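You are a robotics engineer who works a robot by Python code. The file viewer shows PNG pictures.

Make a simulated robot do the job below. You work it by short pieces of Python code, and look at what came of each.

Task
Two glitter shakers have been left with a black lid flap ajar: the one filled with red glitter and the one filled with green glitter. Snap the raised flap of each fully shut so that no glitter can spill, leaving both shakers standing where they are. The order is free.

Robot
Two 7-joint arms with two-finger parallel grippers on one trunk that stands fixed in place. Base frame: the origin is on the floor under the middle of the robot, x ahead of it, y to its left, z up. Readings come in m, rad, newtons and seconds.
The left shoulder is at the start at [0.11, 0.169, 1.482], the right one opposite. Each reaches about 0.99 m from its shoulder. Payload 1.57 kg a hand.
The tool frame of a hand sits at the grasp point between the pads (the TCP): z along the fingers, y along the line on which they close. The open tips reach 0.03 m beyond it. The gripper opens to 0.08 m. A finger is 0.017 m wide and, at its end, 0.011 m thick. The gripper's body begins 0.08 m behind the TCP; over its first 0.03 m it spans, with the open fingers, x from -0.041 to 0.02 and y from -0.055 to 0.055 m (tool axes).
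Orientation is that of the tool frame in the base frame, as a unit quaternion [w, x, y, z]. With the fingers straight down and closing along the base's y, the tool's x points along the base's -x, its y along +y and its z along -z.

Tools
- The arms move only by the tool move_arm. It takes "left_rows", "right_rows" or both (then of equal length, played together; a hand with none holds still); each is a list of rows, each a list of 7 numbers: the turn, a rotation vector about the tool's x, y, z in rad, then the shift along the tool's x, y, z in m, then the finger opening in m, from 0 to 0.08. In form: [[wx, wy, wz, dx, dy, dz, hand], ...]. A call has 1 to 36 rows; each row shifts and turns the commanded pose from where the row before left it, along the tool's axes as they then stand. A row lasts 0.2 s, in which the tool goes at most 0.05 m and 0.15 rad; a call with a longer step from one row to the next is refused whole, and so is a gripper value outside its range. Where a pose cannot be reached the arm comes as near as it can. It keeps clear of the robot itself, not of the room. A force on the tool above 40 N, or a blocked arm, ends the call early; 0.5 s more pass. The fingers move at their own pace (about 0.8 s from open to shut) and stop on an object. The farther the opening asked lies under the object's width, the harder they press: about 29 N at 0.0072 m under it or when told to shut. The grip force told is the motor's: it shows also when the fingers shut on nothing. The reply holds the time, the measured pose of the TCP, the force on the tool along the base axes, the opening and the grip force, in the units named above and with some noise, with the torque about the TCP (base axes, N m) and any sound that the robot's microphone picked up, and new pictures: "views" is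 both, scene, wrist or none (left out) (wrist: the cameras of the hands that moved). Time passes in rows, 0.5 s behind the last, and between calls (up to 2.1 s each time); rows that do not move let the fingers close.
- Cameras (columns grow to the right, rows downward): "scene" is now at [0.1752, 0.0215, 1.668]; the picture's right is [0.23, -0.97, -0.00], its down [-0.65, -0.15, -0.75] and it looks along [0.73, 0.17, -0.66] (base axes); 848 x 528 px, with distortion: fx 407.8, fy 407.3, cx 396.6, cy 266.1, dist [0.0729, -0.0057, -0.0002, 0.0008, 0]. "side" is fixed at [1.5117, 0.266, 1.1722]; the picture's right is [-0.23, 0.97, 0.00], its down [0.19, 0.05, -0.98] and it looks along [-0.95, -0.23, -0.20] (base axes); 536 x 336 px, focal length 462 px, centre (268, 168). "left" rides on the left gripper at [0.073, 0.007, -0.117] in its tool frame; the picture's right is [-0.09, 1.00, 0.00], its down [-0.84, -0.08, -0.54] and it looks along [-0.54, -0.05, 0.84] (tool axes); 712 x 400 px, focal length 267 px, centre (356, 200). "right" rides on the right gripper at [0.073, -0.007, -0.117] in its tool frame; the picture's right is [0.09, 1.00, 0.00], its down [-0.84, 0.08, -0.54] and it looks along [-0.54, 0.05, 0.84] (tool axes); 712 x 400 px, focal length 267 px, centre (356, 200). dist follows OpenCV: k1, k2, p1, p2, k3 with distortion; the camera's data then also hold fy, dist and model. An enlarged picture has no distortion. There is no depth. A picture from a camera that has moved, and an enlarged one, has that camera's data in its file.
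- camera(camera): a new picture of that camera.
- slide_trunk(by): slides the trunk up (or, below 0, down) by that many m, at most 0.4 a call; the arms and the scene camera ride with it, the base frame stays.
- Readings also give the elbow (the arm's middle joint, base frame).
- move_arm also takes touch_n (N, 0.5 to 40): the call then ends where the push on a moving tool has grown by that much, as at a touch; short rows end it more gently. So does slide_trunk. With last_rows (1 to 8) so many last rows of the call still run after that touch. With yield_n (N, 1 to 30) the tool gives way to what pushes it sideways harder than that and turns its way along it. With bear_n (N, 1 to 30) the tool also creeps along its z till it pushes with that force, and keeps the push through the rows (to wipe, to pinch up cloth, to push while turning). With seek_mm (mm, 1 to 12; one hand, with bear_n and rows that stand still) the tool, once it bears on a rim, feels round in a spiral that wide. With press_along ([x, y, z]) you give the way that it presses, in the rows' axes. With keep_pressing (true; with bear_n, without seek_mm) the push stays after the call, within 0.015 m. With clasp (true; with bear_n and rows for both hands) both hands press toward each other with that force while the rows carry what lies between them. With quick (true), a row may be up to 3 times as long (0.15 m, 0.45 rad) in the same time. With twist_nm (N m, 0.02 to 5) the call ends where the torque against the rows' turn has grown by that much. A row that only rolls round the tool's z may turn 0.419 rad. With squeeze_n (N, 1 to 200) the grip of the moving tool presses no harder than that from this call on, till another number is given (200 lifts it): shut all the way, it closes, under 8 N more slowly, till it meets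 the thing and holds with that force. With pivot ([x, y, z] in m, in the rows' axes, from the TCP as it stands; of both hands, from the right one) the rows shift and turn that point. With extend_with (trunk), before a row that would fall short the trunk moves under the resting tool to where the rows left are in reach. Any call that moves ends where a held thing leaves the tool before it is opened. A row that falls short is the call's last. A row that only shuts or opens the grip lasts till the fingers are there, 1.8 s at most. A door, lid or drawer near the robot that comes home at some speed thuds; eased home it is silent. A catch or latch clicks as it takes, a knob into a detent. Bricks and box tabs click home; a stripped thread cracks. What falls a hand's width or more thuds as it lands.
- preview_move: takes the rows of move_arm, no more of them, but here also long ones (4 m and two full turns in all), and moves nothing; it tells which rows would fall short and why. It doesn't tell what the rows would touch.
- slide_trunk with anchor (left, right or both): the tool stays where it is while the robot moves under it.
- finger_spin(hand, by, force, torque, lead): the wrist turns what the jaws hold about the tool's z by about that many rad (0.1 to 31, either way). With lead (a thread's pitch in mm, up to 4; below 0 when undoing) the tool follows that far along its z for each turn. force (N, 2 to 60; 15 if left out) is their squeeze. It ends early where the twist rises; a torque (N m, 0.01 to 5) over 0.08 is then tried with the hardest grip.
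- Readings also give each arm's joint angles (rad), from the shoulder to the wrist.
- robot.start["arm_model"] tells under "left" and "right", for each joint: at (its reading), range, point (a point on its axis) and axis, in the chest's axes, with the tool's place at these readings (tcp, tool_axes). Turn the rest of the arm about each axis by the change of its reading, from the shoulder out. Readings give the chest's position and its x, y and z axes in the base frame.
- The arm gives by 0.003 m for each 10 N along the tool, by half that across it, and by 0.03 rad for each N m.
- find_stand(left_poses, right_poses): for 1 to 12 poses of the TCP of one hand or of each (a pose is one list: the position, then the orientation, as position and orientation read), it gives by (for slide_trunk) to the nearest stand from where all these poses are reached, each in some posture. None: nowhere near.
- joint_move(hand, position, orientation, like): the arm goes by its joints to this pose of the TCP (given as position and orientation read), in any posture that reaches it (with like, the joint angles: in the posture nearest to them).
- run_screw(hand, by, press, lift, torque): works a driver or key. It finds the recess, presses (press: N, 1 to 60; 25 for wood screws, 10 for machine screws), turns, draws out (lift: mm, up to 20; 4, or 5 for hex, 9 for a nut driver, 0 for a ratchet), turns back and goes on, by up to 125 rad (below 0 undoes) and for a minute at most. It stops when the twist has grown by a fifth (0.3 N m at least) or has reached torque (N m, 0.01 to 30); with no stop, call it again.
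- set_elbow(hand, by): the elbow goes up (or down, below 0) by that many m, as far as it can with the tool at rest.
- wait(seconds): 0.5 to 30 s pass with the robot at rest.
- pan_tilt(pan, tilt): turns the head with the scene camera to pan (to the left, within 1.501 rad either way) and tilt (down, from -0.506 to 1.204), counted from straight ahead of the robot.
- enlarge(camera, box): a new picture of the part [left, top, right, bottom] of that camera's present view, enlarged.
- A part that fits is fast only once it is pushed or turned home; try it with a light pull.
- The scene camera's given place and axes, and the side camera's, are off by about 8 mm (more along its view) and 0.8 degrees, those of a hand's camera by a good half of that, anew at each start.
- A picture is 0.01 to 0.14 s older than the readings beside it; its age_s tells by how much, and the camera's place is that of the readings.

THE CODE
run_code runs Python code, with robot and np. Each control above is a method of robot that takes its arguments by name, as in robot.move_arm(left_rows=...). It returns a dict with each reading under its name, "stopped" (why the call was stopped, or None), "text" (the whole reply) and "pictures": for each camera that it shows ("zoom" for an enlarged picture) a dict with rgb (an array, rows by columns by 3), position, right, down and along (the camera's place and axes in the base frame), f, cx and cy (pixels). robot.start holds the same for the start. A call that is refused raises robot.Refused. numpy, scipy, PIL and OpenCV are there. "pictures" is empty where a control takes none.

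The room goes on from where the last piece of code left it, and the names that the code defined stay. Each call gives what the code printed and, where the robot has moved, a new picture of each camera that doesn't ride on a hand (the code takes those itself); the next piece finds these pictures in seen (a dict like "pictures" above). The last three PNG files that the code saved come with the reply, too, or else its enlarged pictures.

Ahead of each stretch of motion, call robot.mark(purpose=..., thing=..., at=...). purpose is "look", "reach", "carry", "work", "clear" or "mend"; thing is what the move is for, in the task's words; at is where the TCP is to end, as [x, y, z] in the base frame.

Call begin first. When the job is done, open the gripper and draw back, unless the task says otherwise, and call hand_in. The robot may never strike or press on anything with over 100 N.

Request:
begin()

```text
The code runs in /workdir/runs/start0.
clock: 0.0
left_position: [0.6454, 0.3035, 1.2262]
left_orientation: [-0.001, 0.0, 1.0, 0.001]
left_ft_force: [-0.2, 0.1, -0.1]
left_moment: [-0.01, 0.03, -0.02]
left_gripper_width: 0.0797
left_gripper_force: 0.0
left_joint angles: [1.033, 0.644, -0.485, 0.08, 0.342, -0.691, 0.077]
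left_elbow: [0.4493, 0.3185, 1.4459]
right_position: [0.6817, -0.2084, 1.1478]
right_orientation: [-0.002, 0.001, 1.0, -0.001]
right_ft_force: [0.7, 0.9, 0.5]
right_moment: [0.01, 0.01, 0.01]
right_gripper_width: 0.0801
right_gripper_force: 0.0
right_joint angles: [0.799, 0.627, -0.478, 0.01, 0.258, -0.595, 0.194]
right_elbow: [0.4841, -0.2444, 1.4066]
trunk travel left (down, up): [-0.796, 0.094]
chest position: [0.006, -0.0003, 1.3966]
chest axes: [[1.0, 0.0, -0.0034], [0.0, 1.0, -0.0003], [0.0034, 0.0003, 1.0]]
head pan, tilt: [0.232, 0.723]
at 0 s; pictures: scene, side
```

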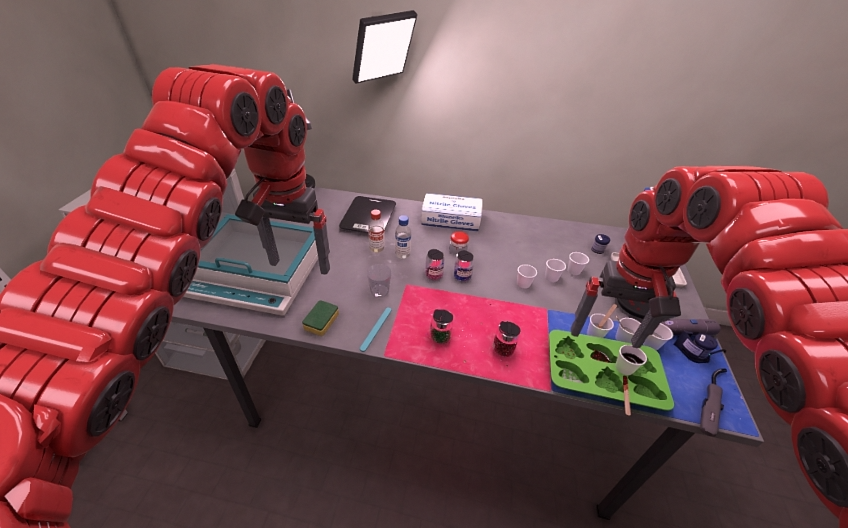

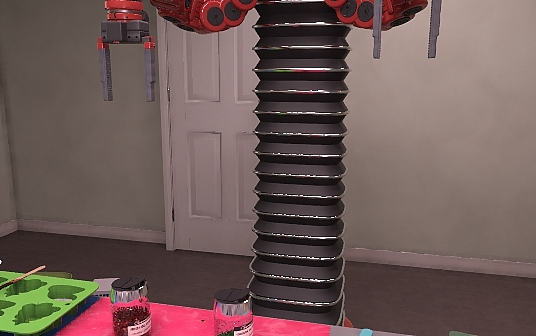

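```python
from PIL import Image
import json
def save(p,name):
    Image.fromarray(p['rgb']).save(name)
def info(p):
    return {k:(np.round(v,4).tolist() if not isinstance(v,str) else v) for k,v in p.items() if k!='rgb' and v is not None}
print(robot.start.keys())
print({k:info(v) for k,v in robot.start['pictures'].items()})
z1=robot.enlarge(camera='scene',box=[410,290,540,370]); print(z1['text']); z1=z1['pictures']['zoom']; print(info(z1),z1['rgb'].shape)
z2=robot.enlarge(camera='side',box=[85,260,175,336])['pictures']['zoom']; print(info(z2),z2['rgb'].shape)
z3=robot.enlarge(camera='side',box=[190,266,280,336])['pictures']['zoom']; print(info(z3),z3['rgb'].shape)
save(z1,'a.png');save(z2,'b.png');save(z3,'c.png')
print(robot.start['arm_model'])
```

```text
dict_keys(['stopped', 'text', 'clock', 'left_position', 'left_orientation', 'left_ft_force', 'left_moment', 'left_gripper_width', 'left_gripper_force', 'left_joint angles', 'left_elbow', 'right_position', 'right_orientation', 'right_ft_force', 'right_moment', 'right_gripper_width', 'right_gripper_force', 'right_joint angles', 'right_elbow', 'trunk travel left (down, up)', 'chest position', 'chest axes', 'head pan, tilt', 'pictures', 'arm_model'])
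{'scene': {'position': [0.1752, 0.0215, 1.668], 'right': [0.2295, -0.9733, -0.0005], 'down': [-0.6457, -0.1519, -0.7483], 'along': [0.7283, 0.1721, -0.6633], 'f': 407.8, 'cx': 396.6, 'cy': 266.1, 'fy': 407.3, 'dist': [0.0729, -0.0057, -0.0002, 0.0008, 0.0], 'model': 'radial', 'age_s': 0.019}, 'right': {'position': [0.609, -0.2154, 1.2646], 'right': [-0.0908, 0.9959, 0.0007], 'down': [0.8384, 0.0761, 0.5398], 'along': [0.5375, 0.0496, -0.8418], 'f': 267.2, 'cx': 356.0, 'cy': 200.0, 'age_s': 0.028}, 'left': {'position': [0.5705, 0.3113, 1.3437], 'right': [0.0917, 0.9958, -0.0009], 'down': [0.8376, -0.0767, 0.541], 'along': [0.5386, -0.0503, -0.841], 'f': 267.2, 'cx': 356.0, 'cy': 200.0, 'age_s': 0.041}, 'side': {'position': [1.5117, 0.266, 1.1722], 'right': [-0.2333, 0.9724, 0.0], 'down': [0.1936, 0.0464, -0.98], 'along': [-0.9529, -0.2286, -0.1991], 'f': 461.6, 'cx': 268.0, 'cy': 168.0, 'age_s': 0.092}}
6.59 times; it has an f, cx and cy of its own
{'position': [0.1752, 0.0215, 1.668], 'right': [0.2295, -0.9733, -0.0005], 'down': [-0.6457, -0.1519, -0.7483], 'along': [0.7283, 0.1721, -0.6633], 'f': 2687.5, 'cx': -88.1, 'cy': -156.2, 'age_s': 0.019} (527, 848, 3)
{'position': [1.5117, 0.266, 1.1722], 'right': [-0.2333, 0.9724, 0.0], 'down': [0.1936, 0.0464, -0.98], 'along': [-0.9529, -0.2286, -0.1991], 'f': 2040.7, 'cx': 878.1, 'cy': -406.7, 'age_s': 0.092} (336, 536, 3)
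{'position': [1.5117, 0.266, 1.1722], 'right': [-0.2333, 0.9724, 0.0], 'down': [0.1936, 0.0464, -0.98], 'along': [-0.9529, -0.2286, -0.1991], 'f': 2215.6, 'cx': 426.4, 'cy': -470.4, 'age_s': 0.092} (336, 536, 3)
{'left': {'at': [1.03254, 0.64472, -0.48468, 0.08029, 0.34208, -0.69202, 0.07645], 'range': [[-2.46091, 2.46091], [-0.41888, 0.64577], [-0.62832, 0.62832], [-0.29671, 0.64577], [-2.86234, 2.86234], [-0.68068, 0.68068], [-3.00197, 3.00197]], 'point': [[0.105, 0.169, 0.086], [0.1516, 0.2462, -0.0609], [0.2265, 0.3196, -0.022], [0.4442, 0.3183, 0.0502], [0.4943, 0.3144, 0.0784], [0.6351, 0.3037, 0.0506], [0.6354, 0.3037, -0.0094]], 'axis': [[-0.0034, -0.0003, 1.0], [2.5757, -1.538, 0.0083], [-0.3705, -0.6105, 1.8682], [0.3665, -3.807, -1.1714], [-0.8698, 0.0667, -0.4889], [-0.2289, -2.9913, -0.0008], [-0.0057, 0.0002, 1.0]], 'slides': [False, False, False, False, False, False, False], 'tcp': [0.6363, 0.3036, -0.1644], 'tool_axes': [[-1.0, -0.0001, -0.0057], [-0.0001, 1.0, -0.0002], [0.0057, -0.0002, -1.0]]}, 'right': {'at': [0.79901, 0.62727, -0.47874, 0.01012, 0.25848, -0.59498, 0.19286], 'range': [[-2.46091, 2.46091], [-0.41888, 0.64577], [-0.62832, 0.62832], [-0.29671, 0.64577], [-2.86234, 2.86234], [-0.68068, 0.68068], [-3.00197, 3.00197]], 'point': [[0.105, -0.1698, 0.0859], [0.1672, -0.2332, -0.0635], [0.2583, -0.2888, -0.0299], [0.4804, -0.2472, 0.0147], [0.5355, -0.2365, 0.0273], [0.6723, -0.21, -0.0295], [0.6727, -0.21, -0.0895]], 'axis': [[0.0034, 0.0003, -1.0], [-2.1501, -2.0921, -0.0078], [0.4332, -0.4381, -1.9027], [0.5182, -3.8378, 1.0016], [0.9581, 0.1862, 0.2177], [0.5717, -2.945, 0.0027], [0.0056, 0.0002, -1.0]], 'slides': [False, False, False, False, False, False, False], 'tcp': [0.6735, -0.2099, -0.2445], 'tool_axes': [[-1.0, 0.0012, -0.0056], [0.0012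, 1.0, 0.0002], [0.0056, 0.0002, -1.0]]}}
at 0 s; pictures: a.png, b.png, c.png
```

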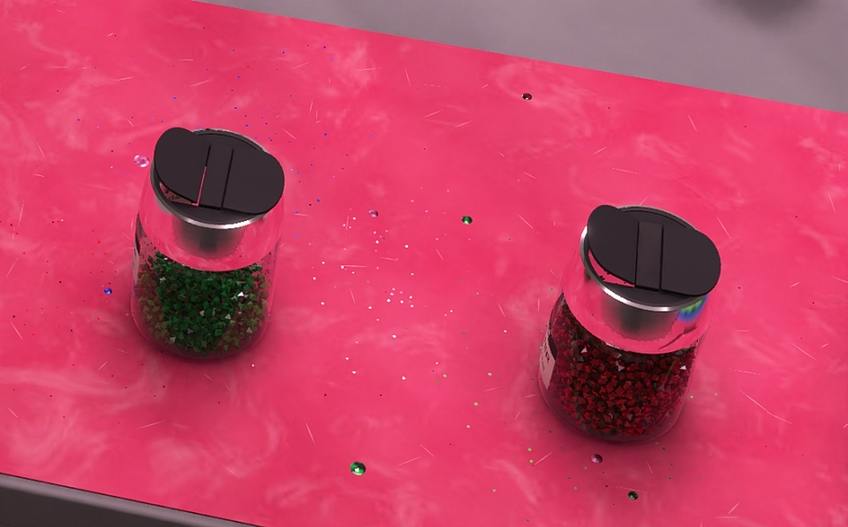

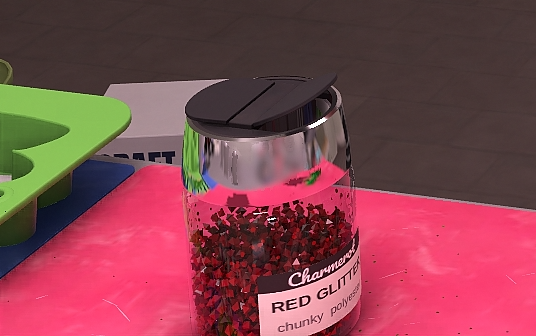

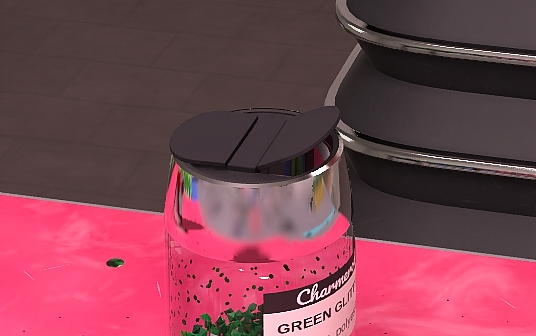

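```python
sg=robot.enlarge(camera='scene',box=[410,300,480,344])['pictures']['zoom']; print(info(sg),sg['rgb'].shape)
sr=robot.enlarge(camera='scene',box=[473,314,543,358])['pictures']['zoom']; print(info(sr),sr['rgb'].shape)
so=robot.enlarge(camera='scene',box=[380,210,510,290])['pictures']['zoom']; print(info(so))
save(sg,'a.png');save(sr,'b.png');save(so,'c.png')
```

```text
{'position': [0.1752, 0.0215, 1.668], 'right': [0.2295, -0.9733, -0.0005], 'down': [-0.6457, -0.1519, -0.7483], 'along': [0.7283, 0.1721, -0.6633], 'f': 4892.4, 'cx': -154.5, 'cy': -406.3, 'age_s': 0.019} (527, 848, 3)
{'position': [0.1752, 0.0215, 1.668], 'right': [0.2295, -0.9733, -0.0005], 'down': [-0.6457, -0.1519, -0.7483], 'along': [0.7283, 0.1721, -0.6633], 'f': 4883.5, 'cx': -897.9, 'cy': -568.3, 'age_s': 0.019} (527, 848, 3)
{'position': [0.1752, 0.0215, 1.668], 'right': [0.2295, -0.9733, -0.0005], 'down': [-0.6457, -0.1519, -0.7483], 'along': [0.7283, 0.1721, -0.6633], 'f': 2675.9, 'cx': 108.6, 'cy': 368.8, 'age_s': 0.019}
at 0 s; pictures: a.png, b.png, c.png
```

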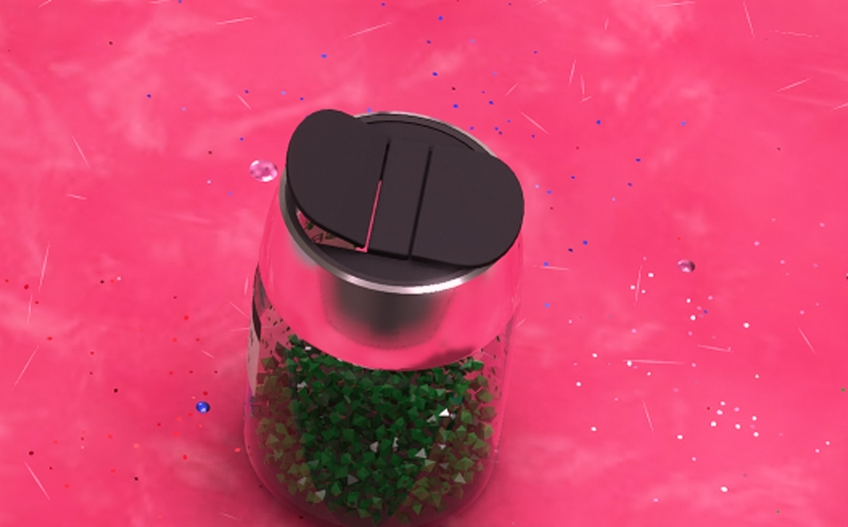

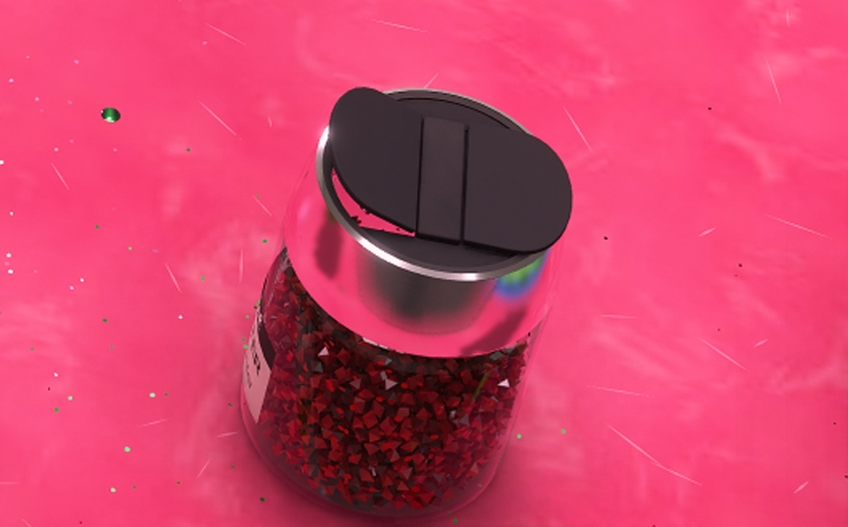

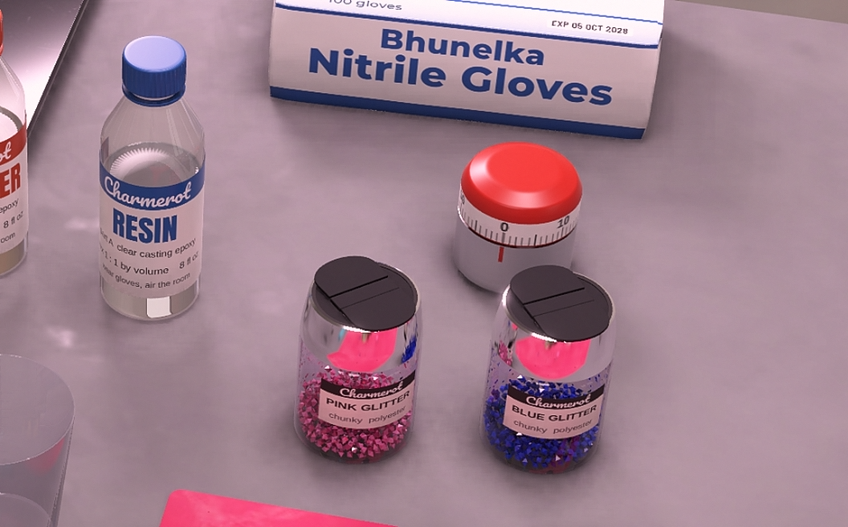

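```python
L0=robot.camera(camera='left')['pictures']['left'];R0=robot.camera(camera='right')['pictures']['right']
save(L0,'a.png');save(R0,'b.png')
```

```text
at 0 s; pictures: a.png, b.png
```

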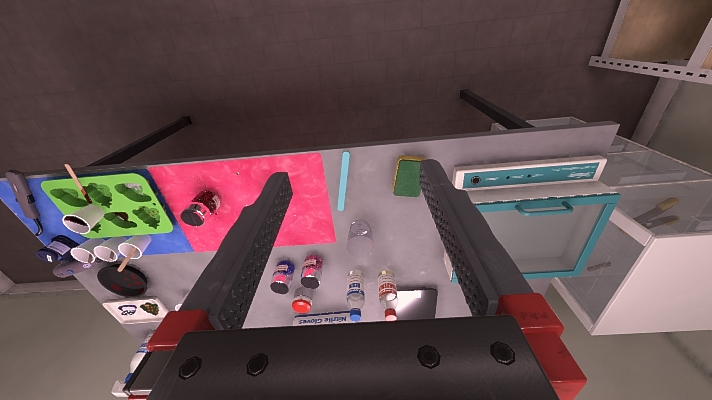

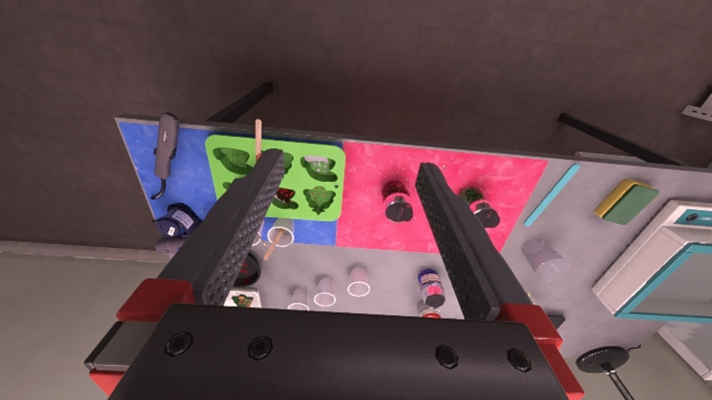

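```python
rr=robot.enlarge(camera='right',box=[355,172,445,228])['pictures']['zoom']; print(info(rr),rr['rgb'].shape)
rg=robot.enlarge(camera='right',box=[440,180,530,236])['pictures']['zoom']; print(info(rg),rg['rgb'].shape)
lr=robot.enlarge(camera='left',box=[156,182,246,238])['pictures']['zoom']; print(info(lr),lr['rgb'].shape)
save(rr,'a.png');save(rg,'b.png');save(lr,'c.png')
def ray(p,u,v):
    d=np.array(p['along'])+np.array(p['right'])*(u-p['cx'])/p['f']+np.array(p['down'])*(v-p['cy'])/p['f']
    return np.array(p['position']),d/np.linalg.norm(d)
def tri(*obs):
    A=np.zeros((3,3));b=np.zeros(3);rs=[ray(*o) for o in obs]
    for o,d in rs:
        M=np.eye(3)-np.outer(d,d);A+=M;b+=M@o
    x=np.linalg.solve(A,b)
    return x,[round(float(np.linalg.norm(np.cross(x-o,d))),4) for o,d in rs]
def proj(p,x):
    d=np.array(x)-np.array(p['position']);z=d@np.array(p['along'])
    return np.stack([p['cx']+p['f']*(d@np.array(p['right']))/z,p['cy']+p['f']*(d@np.array(p['down']))/z],-1)
print('red',tri((sr,442,180),(z2,263,103)))
print('green',tri((sg,400,198),(z3,257,141)))
```

```text
{'position': [0.609, -0.2154, 1.2646], 'right': [-0.0908, 0.9959, 0.0007], 'down': [0.8384, 0.0761, 0.5398], 'along': [0.5375, 0.0496, -0.8418], 'f': 1908.9, 'cx': 41.7, 'cy': 200.0, 'age_s': 0.028} (400, 712, 3)
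{'position': [0.609, -0.2154, 1.2646], 'right': [-0.0908, 0.9959, 0.0007], 'down': [0.8384, 0.0761, 0.5398], 'along': [0.5375, 0.0496, -0.8418], 'f': 1908.9, 'cx': -565.4, 'cy': 142.9, 'age_s': 0.028} (400, 712, 3)
{'position': [0.5705, 0.3113, 1.3437], 'right': [0.0917, 0.9958, -0.0009], 'down': [0.8376, -0.0767, 0.541], 'along': [0.5386, -0.0503, -0.841], 'f': 1908.9, 'cx': 1463.1, 'cy': 128.6, 'age_s': 0.041} (400, 712, 3)
red (array([ 0.90470859, -0.10397982,  0.84896212]), [0.0011, 0.0011])
green (array([0.90593858, 0.06739984, 0.84956864]), [0.0007, 0.0007])
at 0 s; pictures: a.png, b.png, c.png
```

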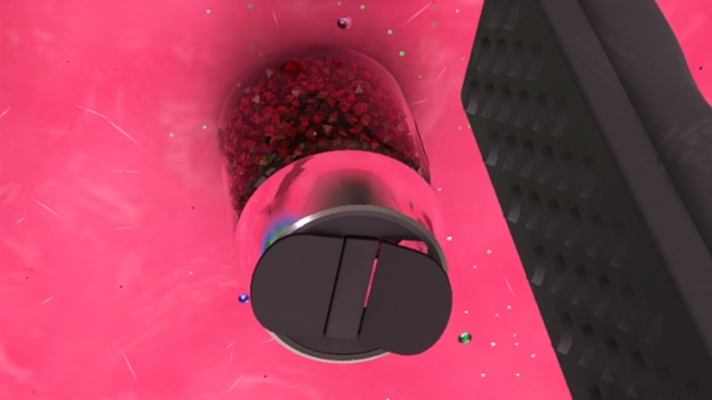

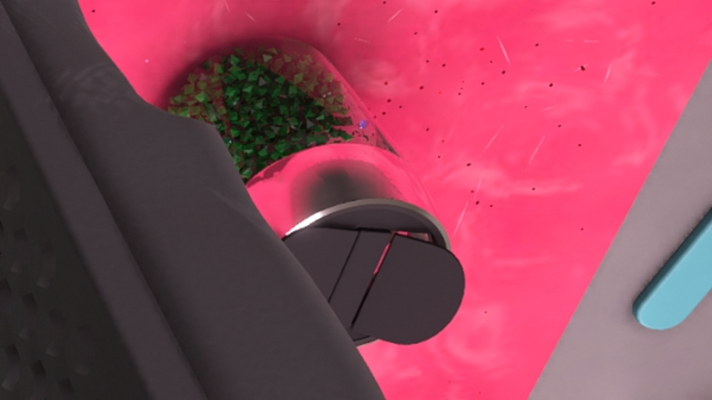

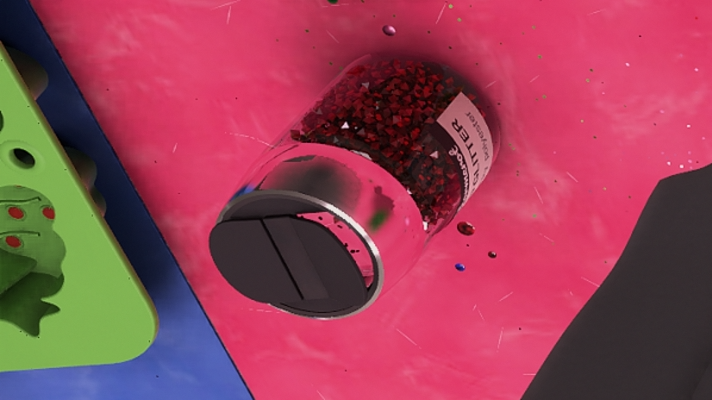

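```python
np.set_printoptions(precision=4,suppress=True)
red={'nl':[(sr,416,236),(rr,379,239),(lr,297,215)],'nr':[(sr,462,243),(rr,346,236),(lr,263,218),(z2,275,82)],
'fl':[(sr,422,117),(rr,359,338),(lr,329,297),(z2,252,126)],'fr':[(sr,467,124),(rr,325,336),(lr,303,299),(z2,226,123)]}
grn={'nl':[(sg,367,251),(rg,394,233),(z3,286,119)],'nr':[(sg,410,258),(rg,361,230),(z3,257,116)],
'fl':[(sg,389,139),(rg,350,331),(z3,256,169)],'fr':[(sg,431,146),(z3,226,166)]}
for n,D in (('red',red),('grn',grn)):
    for k,v in D.items(): print(n,k,*tri(*v))
def onz(p,u,v,z):
    o,d=ray(p,u,v);return o+d*(z-o[2])/d[2]
for n,D in (('red',red),('grn',grn)):
    for k,v in D.items(): print(n,k,[onz(*o,0.85)[:2] for o in v])
q=[0,0,1,0]
for h in ('left','right'):
    try: print(robot.find_stand(**{h+'_poses':[[0.905,-0.09,0.875]+q,[0.905,0.08,0.875]+q,[0.905,-0.09,0.95]+q,[0.905,0.08,0.95]+q]})['text'])
    except Exception as e: print(e)
print(robot.find_stand(right_poses=[[0.905,-0.09,0.875]+q,[0.905,-0.09,0.95]+q],left_poses=[[0.905,0.08,0.875]+q,[0.905,0.08,0.95]+q])['text'])
```

```text
red nl [ 0.8905 -0.0983  0.8395] [0.0037, 0.0049, 0.0017]
red nr [ 0.8866 -0.1081  0.8459] [0.0025, 0.0054, 0.0041, 0.0037]
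red fl [ 0.9195 -0.0988  0.8461] [0.003, 0.0053, 0.003, 0.0029]
red fr [ 0.9198 -0.1083  0.846 ] [0.003, 0.0054, 0.0033, 0.0033]
grn nl [0.8855 0.0707 0.8474] [0.0044, 0.0043, 0.001]
grn nr [0.8855 0.0613 0.8475] [0.0045, 0.0044, 0.0012]
grn fl [0.9194 0.0711 0.8472] [0.0043, 0.0044, 0.0006]
grn fr [0.923  0.063  0.8493] [0.0007, 0.0007]
red nl [array([ 0.8861, -0.0979]), array([ 0.8778, -0.102 ]), array([ 0.8854, -0.0893])]
red nr [array([ 0.8864, -0.1074]), array([ 0.8777, -0.1108]), array([ 0.8856, -0.1005]), array([ 0.8896, -0.109 ])]
red fl [array([ 0.92 , -0.098]), array([ 0.9101, -0.1014]), array([ 0.918 , -0.0927]), array([ 0.9233, -0.0986])]
red fr [array([ 0.9203, -0.1076]), array([ 0.9103, -0.1107]), array([ 0.918 , -0.1015]), array([ 0.9233, -0.1086])]
grn nl [array([0.8884, 0.0728]), array([0.879, 0.066]), array([0.8904, 0.0713])]
grn nr [array([0.8886, 0.0634]), array([0.8789, 0.0569]), array([0.8906, 0.0617])]
grn fl [array([0.9221, 0.073 ]), array([0.9123, 0.0658]), array([0.924 , 0.0721])]
grn fr [array([0.9221, 0.0636]), array([0.9243, 0.0627])]
by: None
by: None
by: None
at 0 s; pictures: scene, side
```

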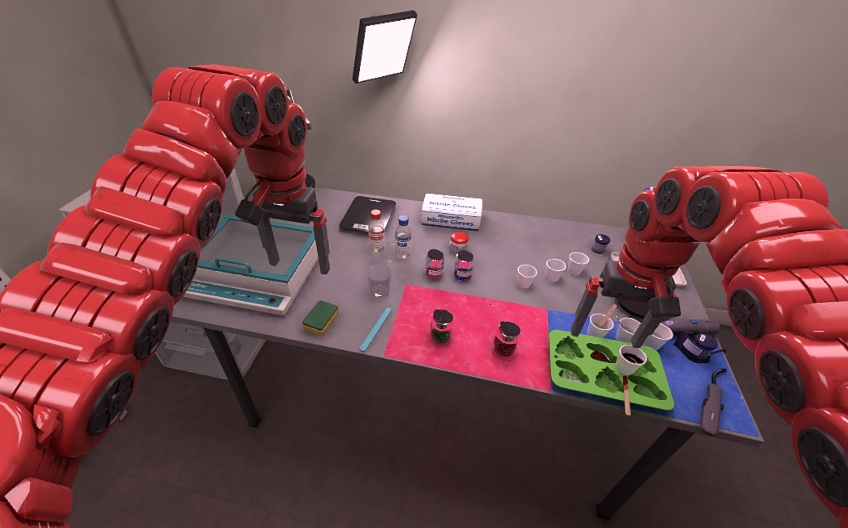

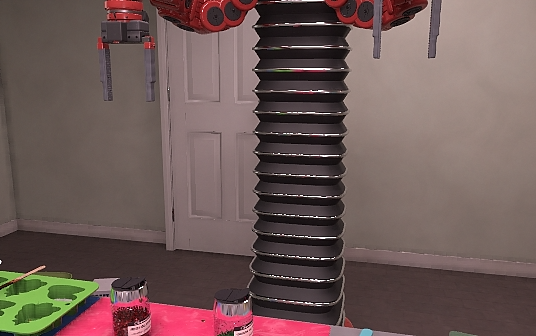

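```python
from scipy.spatial.transform import Rotation as Rot
R0m=np.diag([-1.,1,-1])
def Rof(tilt,yaw=0,roll=0):
    # tilt: fingers lean forward (deg); yaw about base z; roll about tool z
    return Rot.from_euler('z',yaw,degrees=True)*Rot.from_euler('y',-tilt,degrees=True)*Rot.from_matrix(R0m)*Rot.from_euler('z',roll,degrees=True)
def quat(R):
    x,y,z,w=R.as_quat();return [float(w),float(x),float(y),float(z)]
def fromq(q): return Rot.from_quat([q[1],q[2],q[3],q[0]])
def pose(tip,R): return (np.array(tip)-0.03*R.as_matrix()[:,2]).tolist()+quat(R)
print(Rof(20).as_matrix())
for t in (5,10,15,20,25,30,40):
    R=Rof(t)
    out=[]
    for h,ys in (('right',[-0.085]),('left',[0.085]),('right',[-0.085,0.085]),('left',[-0.085,0.085])):
        ps=[pose([0.902,y,z],R) for y in ys for z in (0.84,0.90)]
        out.append(robot.find_stand(**{h+'_poses':ps})['text'])
    print(t,out)
```

```text
[[-0.9397  0.      0.342 ]
 [ 0.      1.      0.    ]
 [-0.342   0.     -0.9397]]
5 ['by: None', 'by: None', 'by: None', 'by: None']
10 ['by: None', 'by: None', 'by: None', 'by: None']
15 ['by: None', 'by: None', 'by: None', 'by: None']
20 ['by: None', 'by: None', 'by: None', 'by: None']
25 ['by: None', 'by: None', 'by: None', 'by: None']
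30 ['by: None', 'by: None', 'by: None', 'by: None']
40 ['by: -0.3', 'by: -0.3', 'by: None', 'by: None']
at 0 s; pictures: scene, side
```

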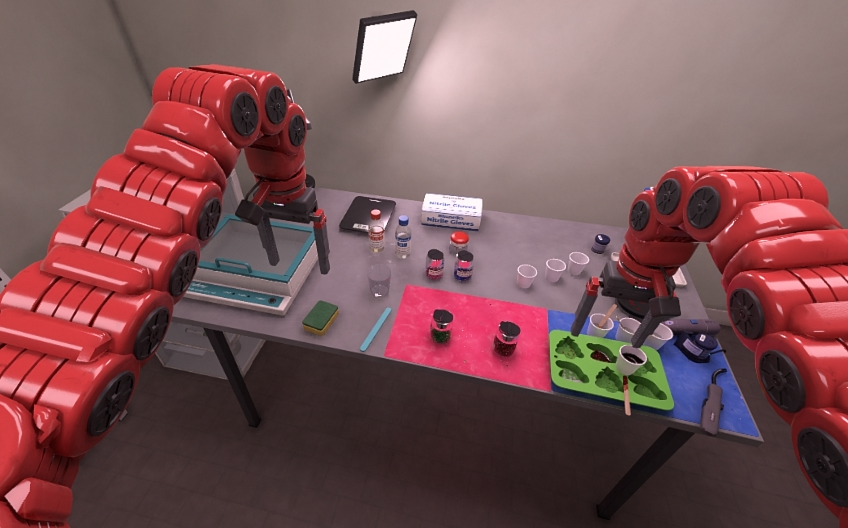

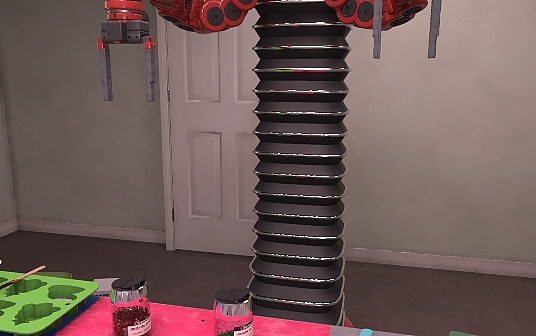

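```python
from scipy.optimize import least_squares
AM=robot.start['arm_model']
CP=np.array(robot.start['chest position']);CA=np.array(robot.start['chest axes'])
def fk(h,qj,dz=0,pts=False):
    m=AM[h];R=np.eye(3);t=np.zeros(3);P=[]
    for i in range(7):
        p=np.array(m['point'][i]);a=np.array(m['axis'][i])
        P.append(R@p+t)
        Ri=Rot.from_rotvec(a*(qj[i]-m['at'][i])).as_matrix()
        t=R@(p-Ri@p)+t;R=R@Ri
    pos=R@np.array(m['tcp'])+t;Rt=R@np.array(m['tool_axes']).T
    C=CA.T;o=CP+[0,0,dz]
    if pts: return np.array([C@p+o for p in P+[pos]])
    return C@pos+o,C@Rt
for h in ('left','right'): print(fk(h,AM[h]['at']),robot.start[h+'_position'])
def ik(h,pos,R,dz,q0=None,n=1):
    lo,hi=np.array(AM[h]['range']).T;best=None
    rng=np.random.default_rng(0)
    for k in range(n):
        s=np.clip(np.array(AM[h]['at'] if q0 is None else q0),lo+1e-3,hi-1e-3) if k==0 else rng.uniform(lo,hi)
        def f(q):
            p,Rm=fk(h,q,dz);return np.r_[p-pos,0.3*Rot.from_matrix(Rm@R.as_matrix().T).as_rotvec()]
        r=least_squares(f,s,bounds=(lo,hi),max_nfev=60)
        if best is None or r.cost<best.cost: best=r
        if best.cost<1e-8:break
    return best.x,np.sqrt(2*best.cost)
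for t in (30,35,40,45,50,60):
  for yaw in (0,8):
    R=Rof(t,yaw)
    print(t,yaw,[round(ik('right',np.array(pose([0.902,-0.085,0.845],R)[:3]),R,dz)[1],3) for dz in (-0.15,-0.2,-0.25,-0.3,-0.35,-0.4)])
print()
for t in (35,40,45,50,55,60):
  for yaw in (10,18):
    R=Rof(t,yaw)
    print(t,yaw,[round(ik('right',np.array(pose([0.902,0.085,0.845],R)[:3]),R,dz)[1],3) for dz in (-0.15,-0.2,-0.25,-0.3,-0.35,-0.4)])
```

```text
(array([0.6417, 0.3033, 1.2299]), array([[-1.    , -0.0001,  0.0023],
       [-0.0001,  1.    , -0.0005],
       [-0.0023, -0.0005, -1.    ]])) [0.6454, 0.3035, 1.2262]
(array([ 0.6787, -0.2103,  1.1499]), array([[-1.    ,  0.0012,  0.0022],
       [ 0.0012,  1.    , -0.0001],
       [-0.0022, -0.0001, -1.    ]])) [0.6817, -0.2084, 1.1478]
30 0 [np.float64(0.051), np.float64(0.043), np.float64(0.038), np.float64(0.038), np.float64(0.041), np.float64(0.047)]
30 8 [np.float64(0.05), np.float64(0.052), np.float64(0.038), np.float64(0.037), np.float64(0.04), np.float64(0.047)]
35 0 [np.float64(0.039), np.float64(0.029), np.float64(0.024), np.float64(0.023), np.float64(0.025), np.float64(0.031)]
35 8 [np.float64(0.038), np.float64(0.038), np.float64(0.035), np.float64(0.036), np.float64(0.024), np.float64(0.031)]
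40 0 [np.float64(0.041), np.float64(0.041), np.float64(0.039), np.float64(0.008), np.float64(0.01), np.float64(0.031)]
40 8 [np.float64(0.035), np.float64(0.016), np.float64(0.029), np.float64(0.007), np.float64(0.009), np.float64(0.035)]
45 0 [np.float64(0.018), np.float64(0.027), np.float64(0.014), np.float64(0.02), np.float64(0.0), np.float64(0.0)]
45 8 [np.float64(0.016), np.float64(0.004), np.float64(0.018), np.float64(0.026), np.float64(0.03), np.float64(0.019)]
50 0 [np.float64(0.01), np.float64(0.025), np.float64(0.0), np.float64(0.013), np.float64(0.01), np.float64(0.012)]
50 8 [np.float64(0.008), np.float64(0.024), np.float64(0.026), np.float64(0.0), np.float64(0.008), np.float64(0.015)]
60 0 [np.float64(0.001), np.float64(0.0), np.float64(0.024), np.float64(0.0), np.float64(0.01), np.float64(0.0)]
60 8 [np.float64(0.0), np.float64(0.019), np.float64(0.0), np.float64(0.007), np.float64(0.013), np.float64(0.003)]

35 10 [np.float64(0.071), np.float64(0.061), np.float64(0.056), np.float64(0.054), np.float64(0.056), np.float64(0.061)]
35 18 [np.float64(0.069), np.float64(0.06), np.float64(0.054), np.float64(0.053), np.float64(0.055), np.float64(0.06)]
40 10 [np.float64(0.06), np.float64(0.049), np.float64(0.043), np.float64(0.04), np.float64(0.041), np.float64(0.046)]
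40 18 [np.float64(0.058), np.float64(0.048), np.float64(0.05), np.float64(0.05), np.float64(0.052), np.float64(0.045)]
45 10 [np.float64(0.051), np.float64(0.039), np.float64(0.038), np.float64(0.038), np.float64(0.028), np.float64(0.051)]
45 18 [np.float64(0.049), np.float64(0.037), np.float64(0.051), np.float64(0.025), np.float64(0.026), np.float64(0.042)]
50 10 [np.float64(0.043), np.float64(0.038), np.float64(0.029), np.float64(0.023), np.float64(0.015), np.float64(0.034)]
50 18 [np.float64(0.041), np.float64(0.04), np.float64(0.041), np.float64(0.044), np.float64(0.03), np.float64(0.042)]
55 10 [np.float64(0.038), np.float64(0.034), np.float64(0.021), np.float64(0.023), np.float64(0.017), np.float64(0.02)]
55 18 [np.float64(0.035), np.float64(0.02), np.float64(0.03), np.float64(0.013), np.float64(0.021), np.float64(0.003)]
60 10 [np.float64(0.035), np.float64(0.034), np.float64(0.025), np.float64(0.021), np.float64(0.017), np.float64(0.0)]
60 18 [np.float64(0.031), np.float64(0.014), np.float64(0.022), np.float64(0.018), np.float64(0.012), np.float64(0.013)]
at 0 s; pictures: none, as the robot has not moved
```

```python
import cv2
S0=robot.start['pictures']['scene']
def und(p,u,v):
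    K=np.array([[p['f'],0,p['cx']],[0,p['fy'],p['cy']],[0,0,1]])
    x,y=cv2.undistortPoints(np.array([[[u,v]]],float),K,np.array(p['dist']))[0,0]
    return p['cx']+p['f']*x,p['cy']+p['f']*y
print('gem',tri((z1,597,458),(rr,344,22),(lr,390,30)))
print('gem green',tri((z1,467,219),(rr,465,338),(z3,115,263)))
for uv in [(170,316),(385,357),(550,391),(762,440),(405,286)]:
    print(uv,onz(S0,*und(S0,*uv),0.76))
def rows_between(p0,Ra,wps,step=0.04,ang=0.12):
    # wps: list of (pos,R,grip); straight segments
    rows=[];p=np.array(p0);R=Ra
    for pos,Rb,g in wps:
        pos=np.array(pos);rv=(R.inv()*Rb).as_rotvec()
        n=max(1,int(np.ceil(max(np.linalg.norm(pos-p)/step,np.linalg.norm(rv)/ang))))
        d=(pos-p)/n
        for i in range(n):
            rows.append([*(rv/n),*R.inv().apply(d),g]);R=R*Rot.from_rotvec(rv/n)
        p=pos
    return [[float(x) for x in r] for r in rows]
pR=np.array(robot.start['right_position']);RR=fromq(robot.start['right_orientation'])
def tcp(tip,R): return np.array(tip)-0.03*R.as_matrix()[:,2]
for t in (58,65,72):
  for dz in (0.3,0.35,0.4):
    R=Rof(t,15)
    w=[(tcp([0.902,y,z+dz],R),R,0.0) for y,z in ((-0.095,0.90),(-0.095,0.845),(-0.095,0.89),(0.075,0.89),(0.075,0.845))]
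    rows=rows_between(pR,RR,w,0.06,0.2)
    print(t,dz,len(rows),robot.preview_move(right_rows=rows)['text'])
```

```text
gem (array([ 0.8689, -0.0995,  0.756 ]), [0.0039, 0.0057, 0.002])
gem green (array([ 0.9301, -0.0233,  0.8086]), [0.0143, 0.0356, 0.0478])
(170, 316) [0.8094 0.8461 0.76  ]
(385, 357) [0.8079 0.2031 0.76  ]
(550, 391) [ 0.8067 -0.2171  0.76  ]
(762, 440) [ 0.798  -0.6472  0.76  ]
(405, 286) [1.0853 0.2092 0.76  ]
58 0.3 12 every row is in reach
58 0.35 12 every row is in reach
58 0.4 12 every row is in reach
65 0.3 12 every row is in reach
65 0.35 12 every row is in reach
65 0.4 12 every row is in reach
72 0.3 13 every row is in reach
72 0.35 13 every row is in reach
72 0.4 13 every row is in reach
at 0 s; pictures: scene, side
```

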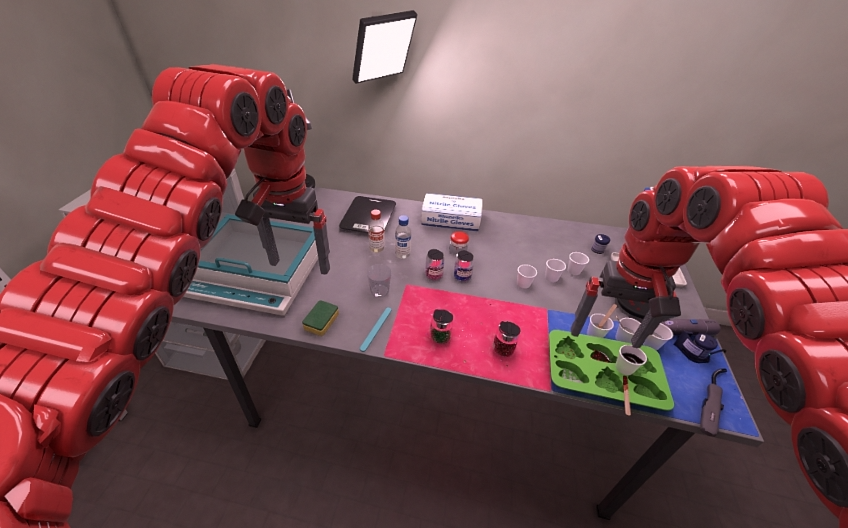

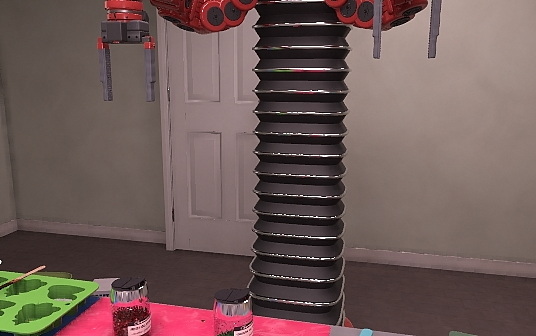

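```python
def smooth_rows(p0,Ra,p1,Rb,g0,g1=None,step=0.04,ang=0.13,via=None,nmin=2):
    g1=g0 if g1 is None else g1
    p0=np.array(p0,float);p1=np.array(p1,float);rv=(Ra.inv()*Rb).as_rotvec()
    ctrl=[p0]+[np.array(v,float) for v in (via or [])]+[p1]
    def bez(s):
        c=ctrl
        while len(c)>1: c=[a+(b-a)*s for a,b in zip(c[:-1],c[1:])]
        return c[0]
    for n in range(nmin,37):
        u=np.linspace(0,1,n+1);s=0.3*u+0.7*(3*u**2-2*u**3)
        P=[bez(x) for x in s];Rs=[Ra*Rot.from_rotvec(rv*x) for x in s]
        rows=[[*(rv*(s[i+1]-s[i])),*Rs[i].inv().apply(P[i+1]-P[i]),g0+(g1-g0)*min(1,(i+1)/max(1,n-2))] for i in range(n)]
        a=np.array(rows)
        if np.linalg.norm(a[:,:3],axis=1).max()<=ang and np.linalg.norm(a[:,3:6],axis=1).max()<=step: break
    a[:,6]=np.clip(a[:,6],0,0.08)
    return a.tolist()
RW=Rof(60,15,-8)
print(RW.as_matrix())
CT=np.array([0.0085,0.011,0.03])
def tc(c): return np.array(c)-RW.apply(CT)
for dz in (0.3,0.33):
  for dx in (0,0.01,0.02):
    w=[(tc([0.902+dx,y,z+dz]),RW,0.0) for y,z in ((-0.085,0.89),(-0.085,0.84),(-0.085,0.885),(0.085,0.885),(0.085,0.84))]
    print(dz,dx,robot.preview_move(right_rows=rows_between(pR,RR,w))['text'])
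print(len(smooth_rows(pR,RR,tc([0.902,-0.085,1.21]),RW,0.08,0)))
```

```text
[[-0.4422 -0.3235  0.8365]
 [-0.2626  0.9385  0.2241]
 [-0.8576 -0.1205 -0.5   ]]
0.3 0 every row is in reach
0.3 0.01 every row is in reach
0.3 0.02 every row is in reach
0.33 0 every row is in reach
0.33 0.01 every row is in reach
0.33 0.02 every row is in reach
12
at 0 s; pictures: scene, side
```

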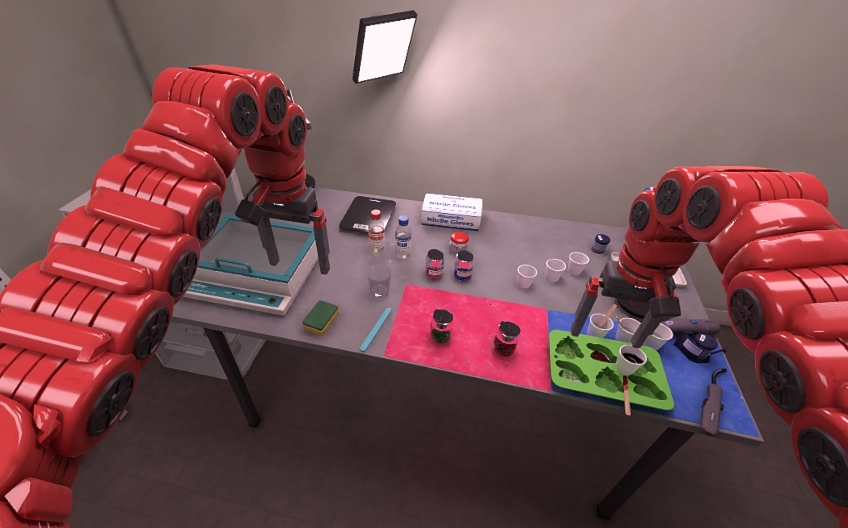

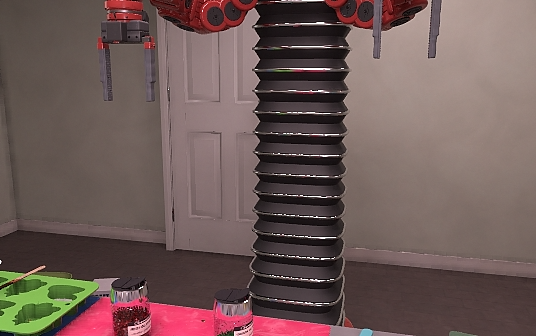

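```python
goal=tc([0.900,-0.086,1.205])
robot.mark(purpose='reach',thing='raised lid flap of the red glitter shaker',at=goal.tolist())
r=robot.move_arm(right_rows=smooth_rows(pR,RR,goal,RW,0.08,0.0),views='wrist')
print(r['text'],goal)
rA=r;R1=r['pictures']['right'];save(R1,'a.png')
def zoom_at(cam,X,w,h=None):
    p=robot.camera(camera=cam)['pictures'][cam];H,W=p['rgb'].shape[:2]
    u,v=proj(p,X);h=h or w*H/W
    l=int(np.clip(u-w/2,0,W-w));t=int(np.clip(v-h/2,0,H-h))
    return robot.enlarge(camera=cam,box=[l,t,l+int(w),t+int(h)])['pictures']['zoom']
tipA=np.array(r['right_position'])+fromq(r['right_orientation']).apply([0,0,0.03])
fA_side=zoom_at('side',tipA,90);fA_r=zoom_at('right',tipA,120)
save(fA_side,'b.png');save(fA_r,'c.png')
```

```text
clock: 3.0
left_position: [0.645, 0.3035, 1.226]
left_orientation: [-0.001, 0.0, 1.0, 0.0]
left_ft_force: [-0.1, 0.4, 0.0]
left_moment: [-0.02, -0.01, 0.01]
left_gripper_width: 0.0797
left_gripper_force: 0.0
left_joint angles: [1.04, 0.651, -0.489, 0.073, 0.358, -0.686, 0.077]
left_elbow: [0.4469, 0.318, 1.452]
right_position: [0.8805, -0.1024, 1.2274]
right_orientation: [0.498, -0.173, 0.849, 0.032]
right_ft_force: [-0.3, 0.2, 0.6]
right_moment: [0.0, -0.01, 0.01]
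right_gripper_width: 0.0003
right_gripper_force: 22.3
right_joint angles: [0.709, 0.469, -0.497, 0.108, -0.106, -0.286, -0.182]
right_elbow: [0.4865, -0.206, 1.3126]
right joints allow a turn about the tool's z of: [3.316, -2.793]
trunk travel left (down, up): [-0.796, 0.094]
chest position: [0.0049, 0.0004, 1.3976]
chest axes: [[1.0, 0.0, -0.0034], [0.0, 1.0, -0.0004], [0.0034, 0.0004, 1.0]]
head pan, tilt: [0.232, 0.723] [ 0.8822 -0.1008  1.2286]
at 3 s; pictures: scene, side, a.png, b.png, c.png
```

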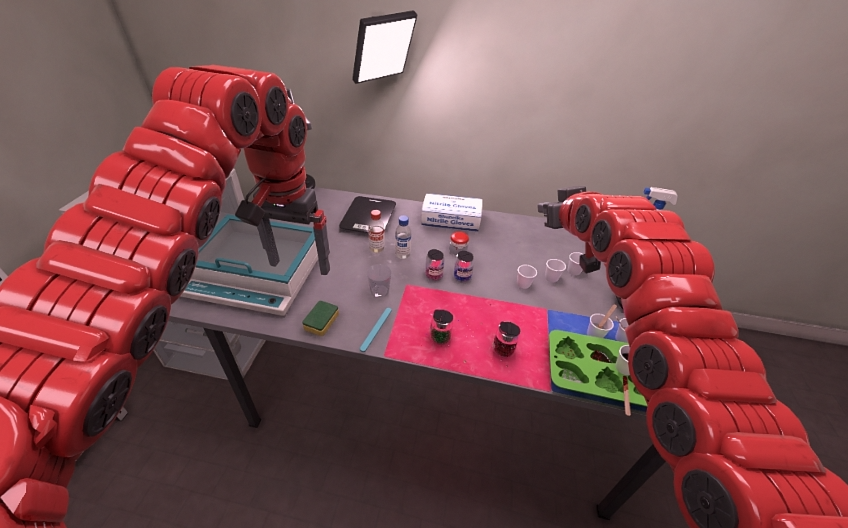

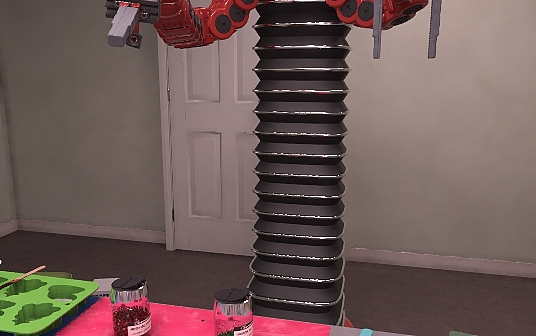

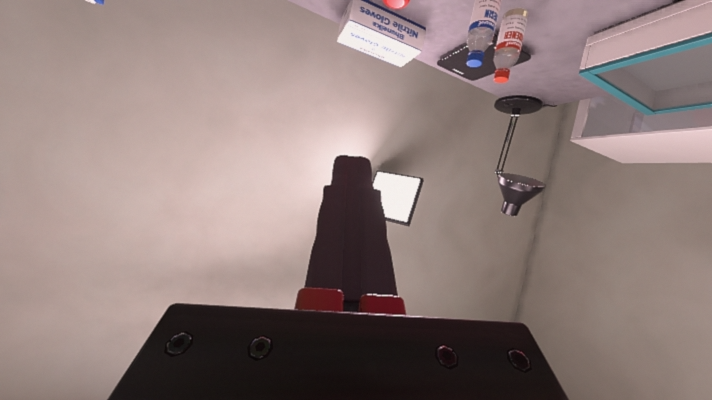

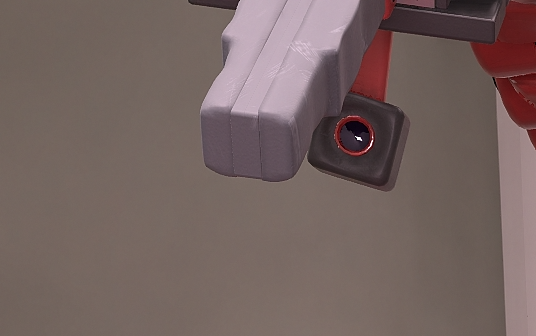

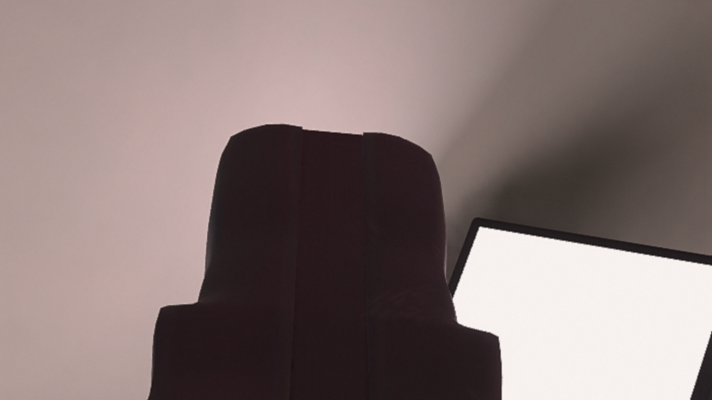

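```python
goal=goal-[0,0,0.31]
robot.mark(purpose='reach',thing='raised lid flap of the red glitter shaker',at=goal.tolist())
r=robot.slide_trunk(by=-0.31);print(r['text']);rB=r
R2=robot.camera(camera='right')['pictures']['right'];save(R2,'a.png')
B_side=zoom_at('side',[0.902,-0.1,0.87],130);B_r=zoom_at('right',[0.902,-0.1,0.868],220)
save(B_side,'b.png');save(B_r,'c.png');print(info(B_side),info(B_r))
```

```text
clock: 7.4
left_position: [0.6449, 0.3047, 0.916]
left_orientation: [-0.001, 0.0, 1.0, 0.0]
left_ft_force: [0.4, -0.2, 0.3]
left_moment: [-0.01, 0.06, -0.02]
left_gripper_width: 0.0797
left_gripper_force: 0.0
left_joint angles: [1.028, 0.646, -0.482, 0.077, 0.344, -0.689, 0.073]
left_elbow: [0.4493, 0.3186, 1.1381]
right_position: [0.8815, -0.1018, 0.9179]
right_orientation: [0.5, -0.173, 0.848, 0.032]
right_ft_force: [0.4, -0.9, -0.4]
right_moment: [-0.02, -0.03, -0.01]
right_gripper_width: 0.0003
right_gripper_force: 22.3
right_joint angles: [0.707, 0.473, -0.496, 0.103, -0.098, -0.281, -0.176]
right_elbow: [0.4846, -0.208, 1.0053]
trunk travel left (down, up): [-0.486, 0.404]
chest position: [0.0033, 0.0006, 1.0867]
chest axes: [[1.0, 0.0, -0.0034], [0.0, 1.0, -0.0004], [0.0034, 0.0004, 1.0]]
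head pan, tilt: [0.232, 0.723]
{'position': [1.5117, 0.266, 1.1722], 'right': [-0.2333, 0.9724, 0.0], 'down': [0.1936, 0.0464, -0.98], 'along': [-0.9529, -0.2286, -0.1991], 'f': 1903.1, 'cx': 832.9, 'cy': -250.5, 'age_s': 0.102} {'position': [0.7533, -0.1552, 0.9144], 'right': [-0.3649, 0.9101, -0.1965], 'down': [-0.1106, 0.1671, 0.9797], 'along': [0.9245, 0.3792, 0.0397], 'f': 864.9, 'cx': 330.1, 'cy': 492.9, 'age_s': 0.038}
at 7 s; pictures: scene, side, a.png, b.png, c.png
```

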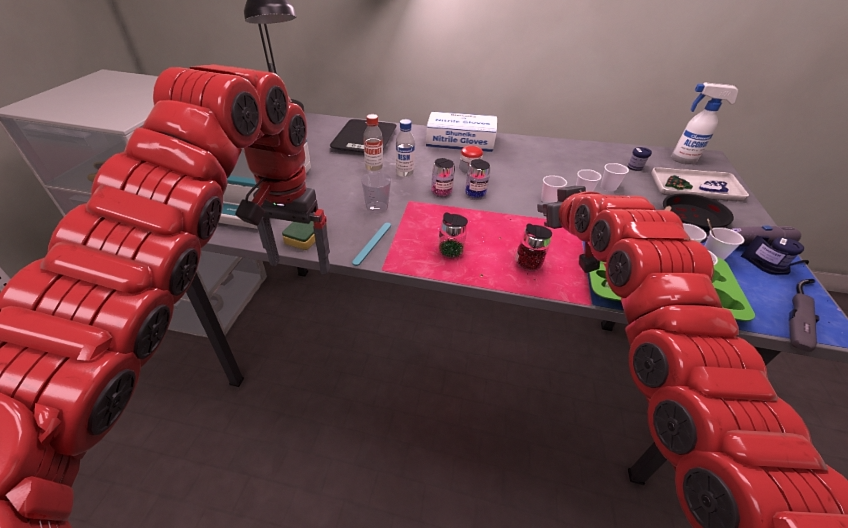

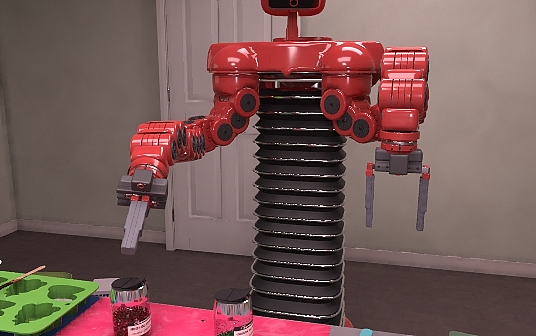

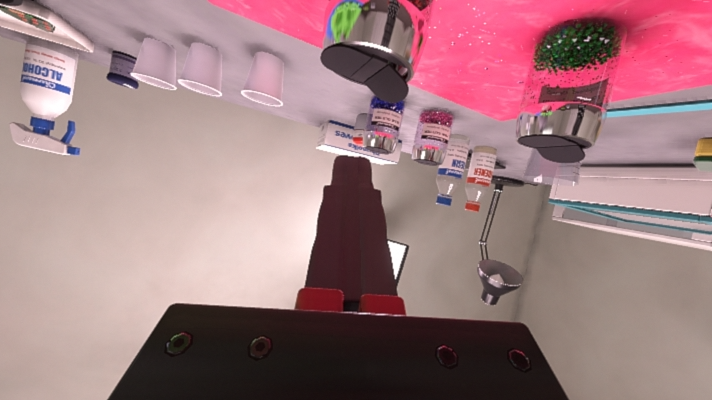

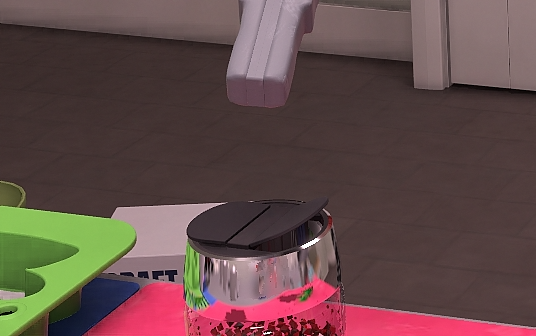

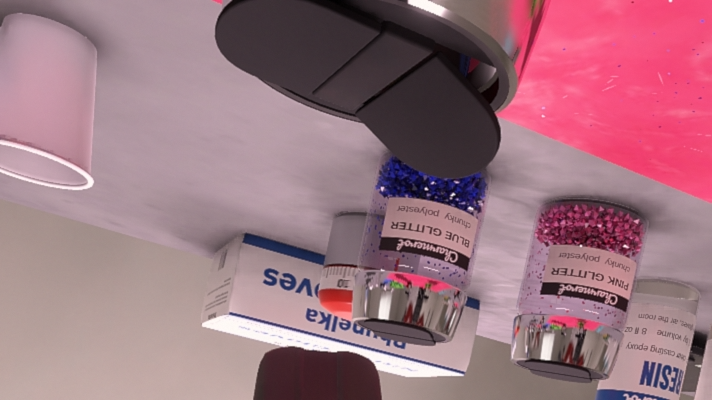

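```python
B_rg=robot.enlarge(camera='right',box=[500,105,620,172])['pictures']['zoom']
B_s=robot.enlarge(camera='scene',box=[432,190,572,277])['pictures']['zoom']
B_rr=robot.enlarge(camera='right',box=[308,36,428,103])['pictures']['zoom']
def sv(p,n,g=0.6): Image.fromarray((255*(p['rgb']/255.)**g).astype(np.uint8)).save(n)
sv(B_rg,'a.png');sv(B_s,'b.png');sv(B_rr,'c.png')
```

```text
at 7 s; pictures: a.png, b.png, c.png
```

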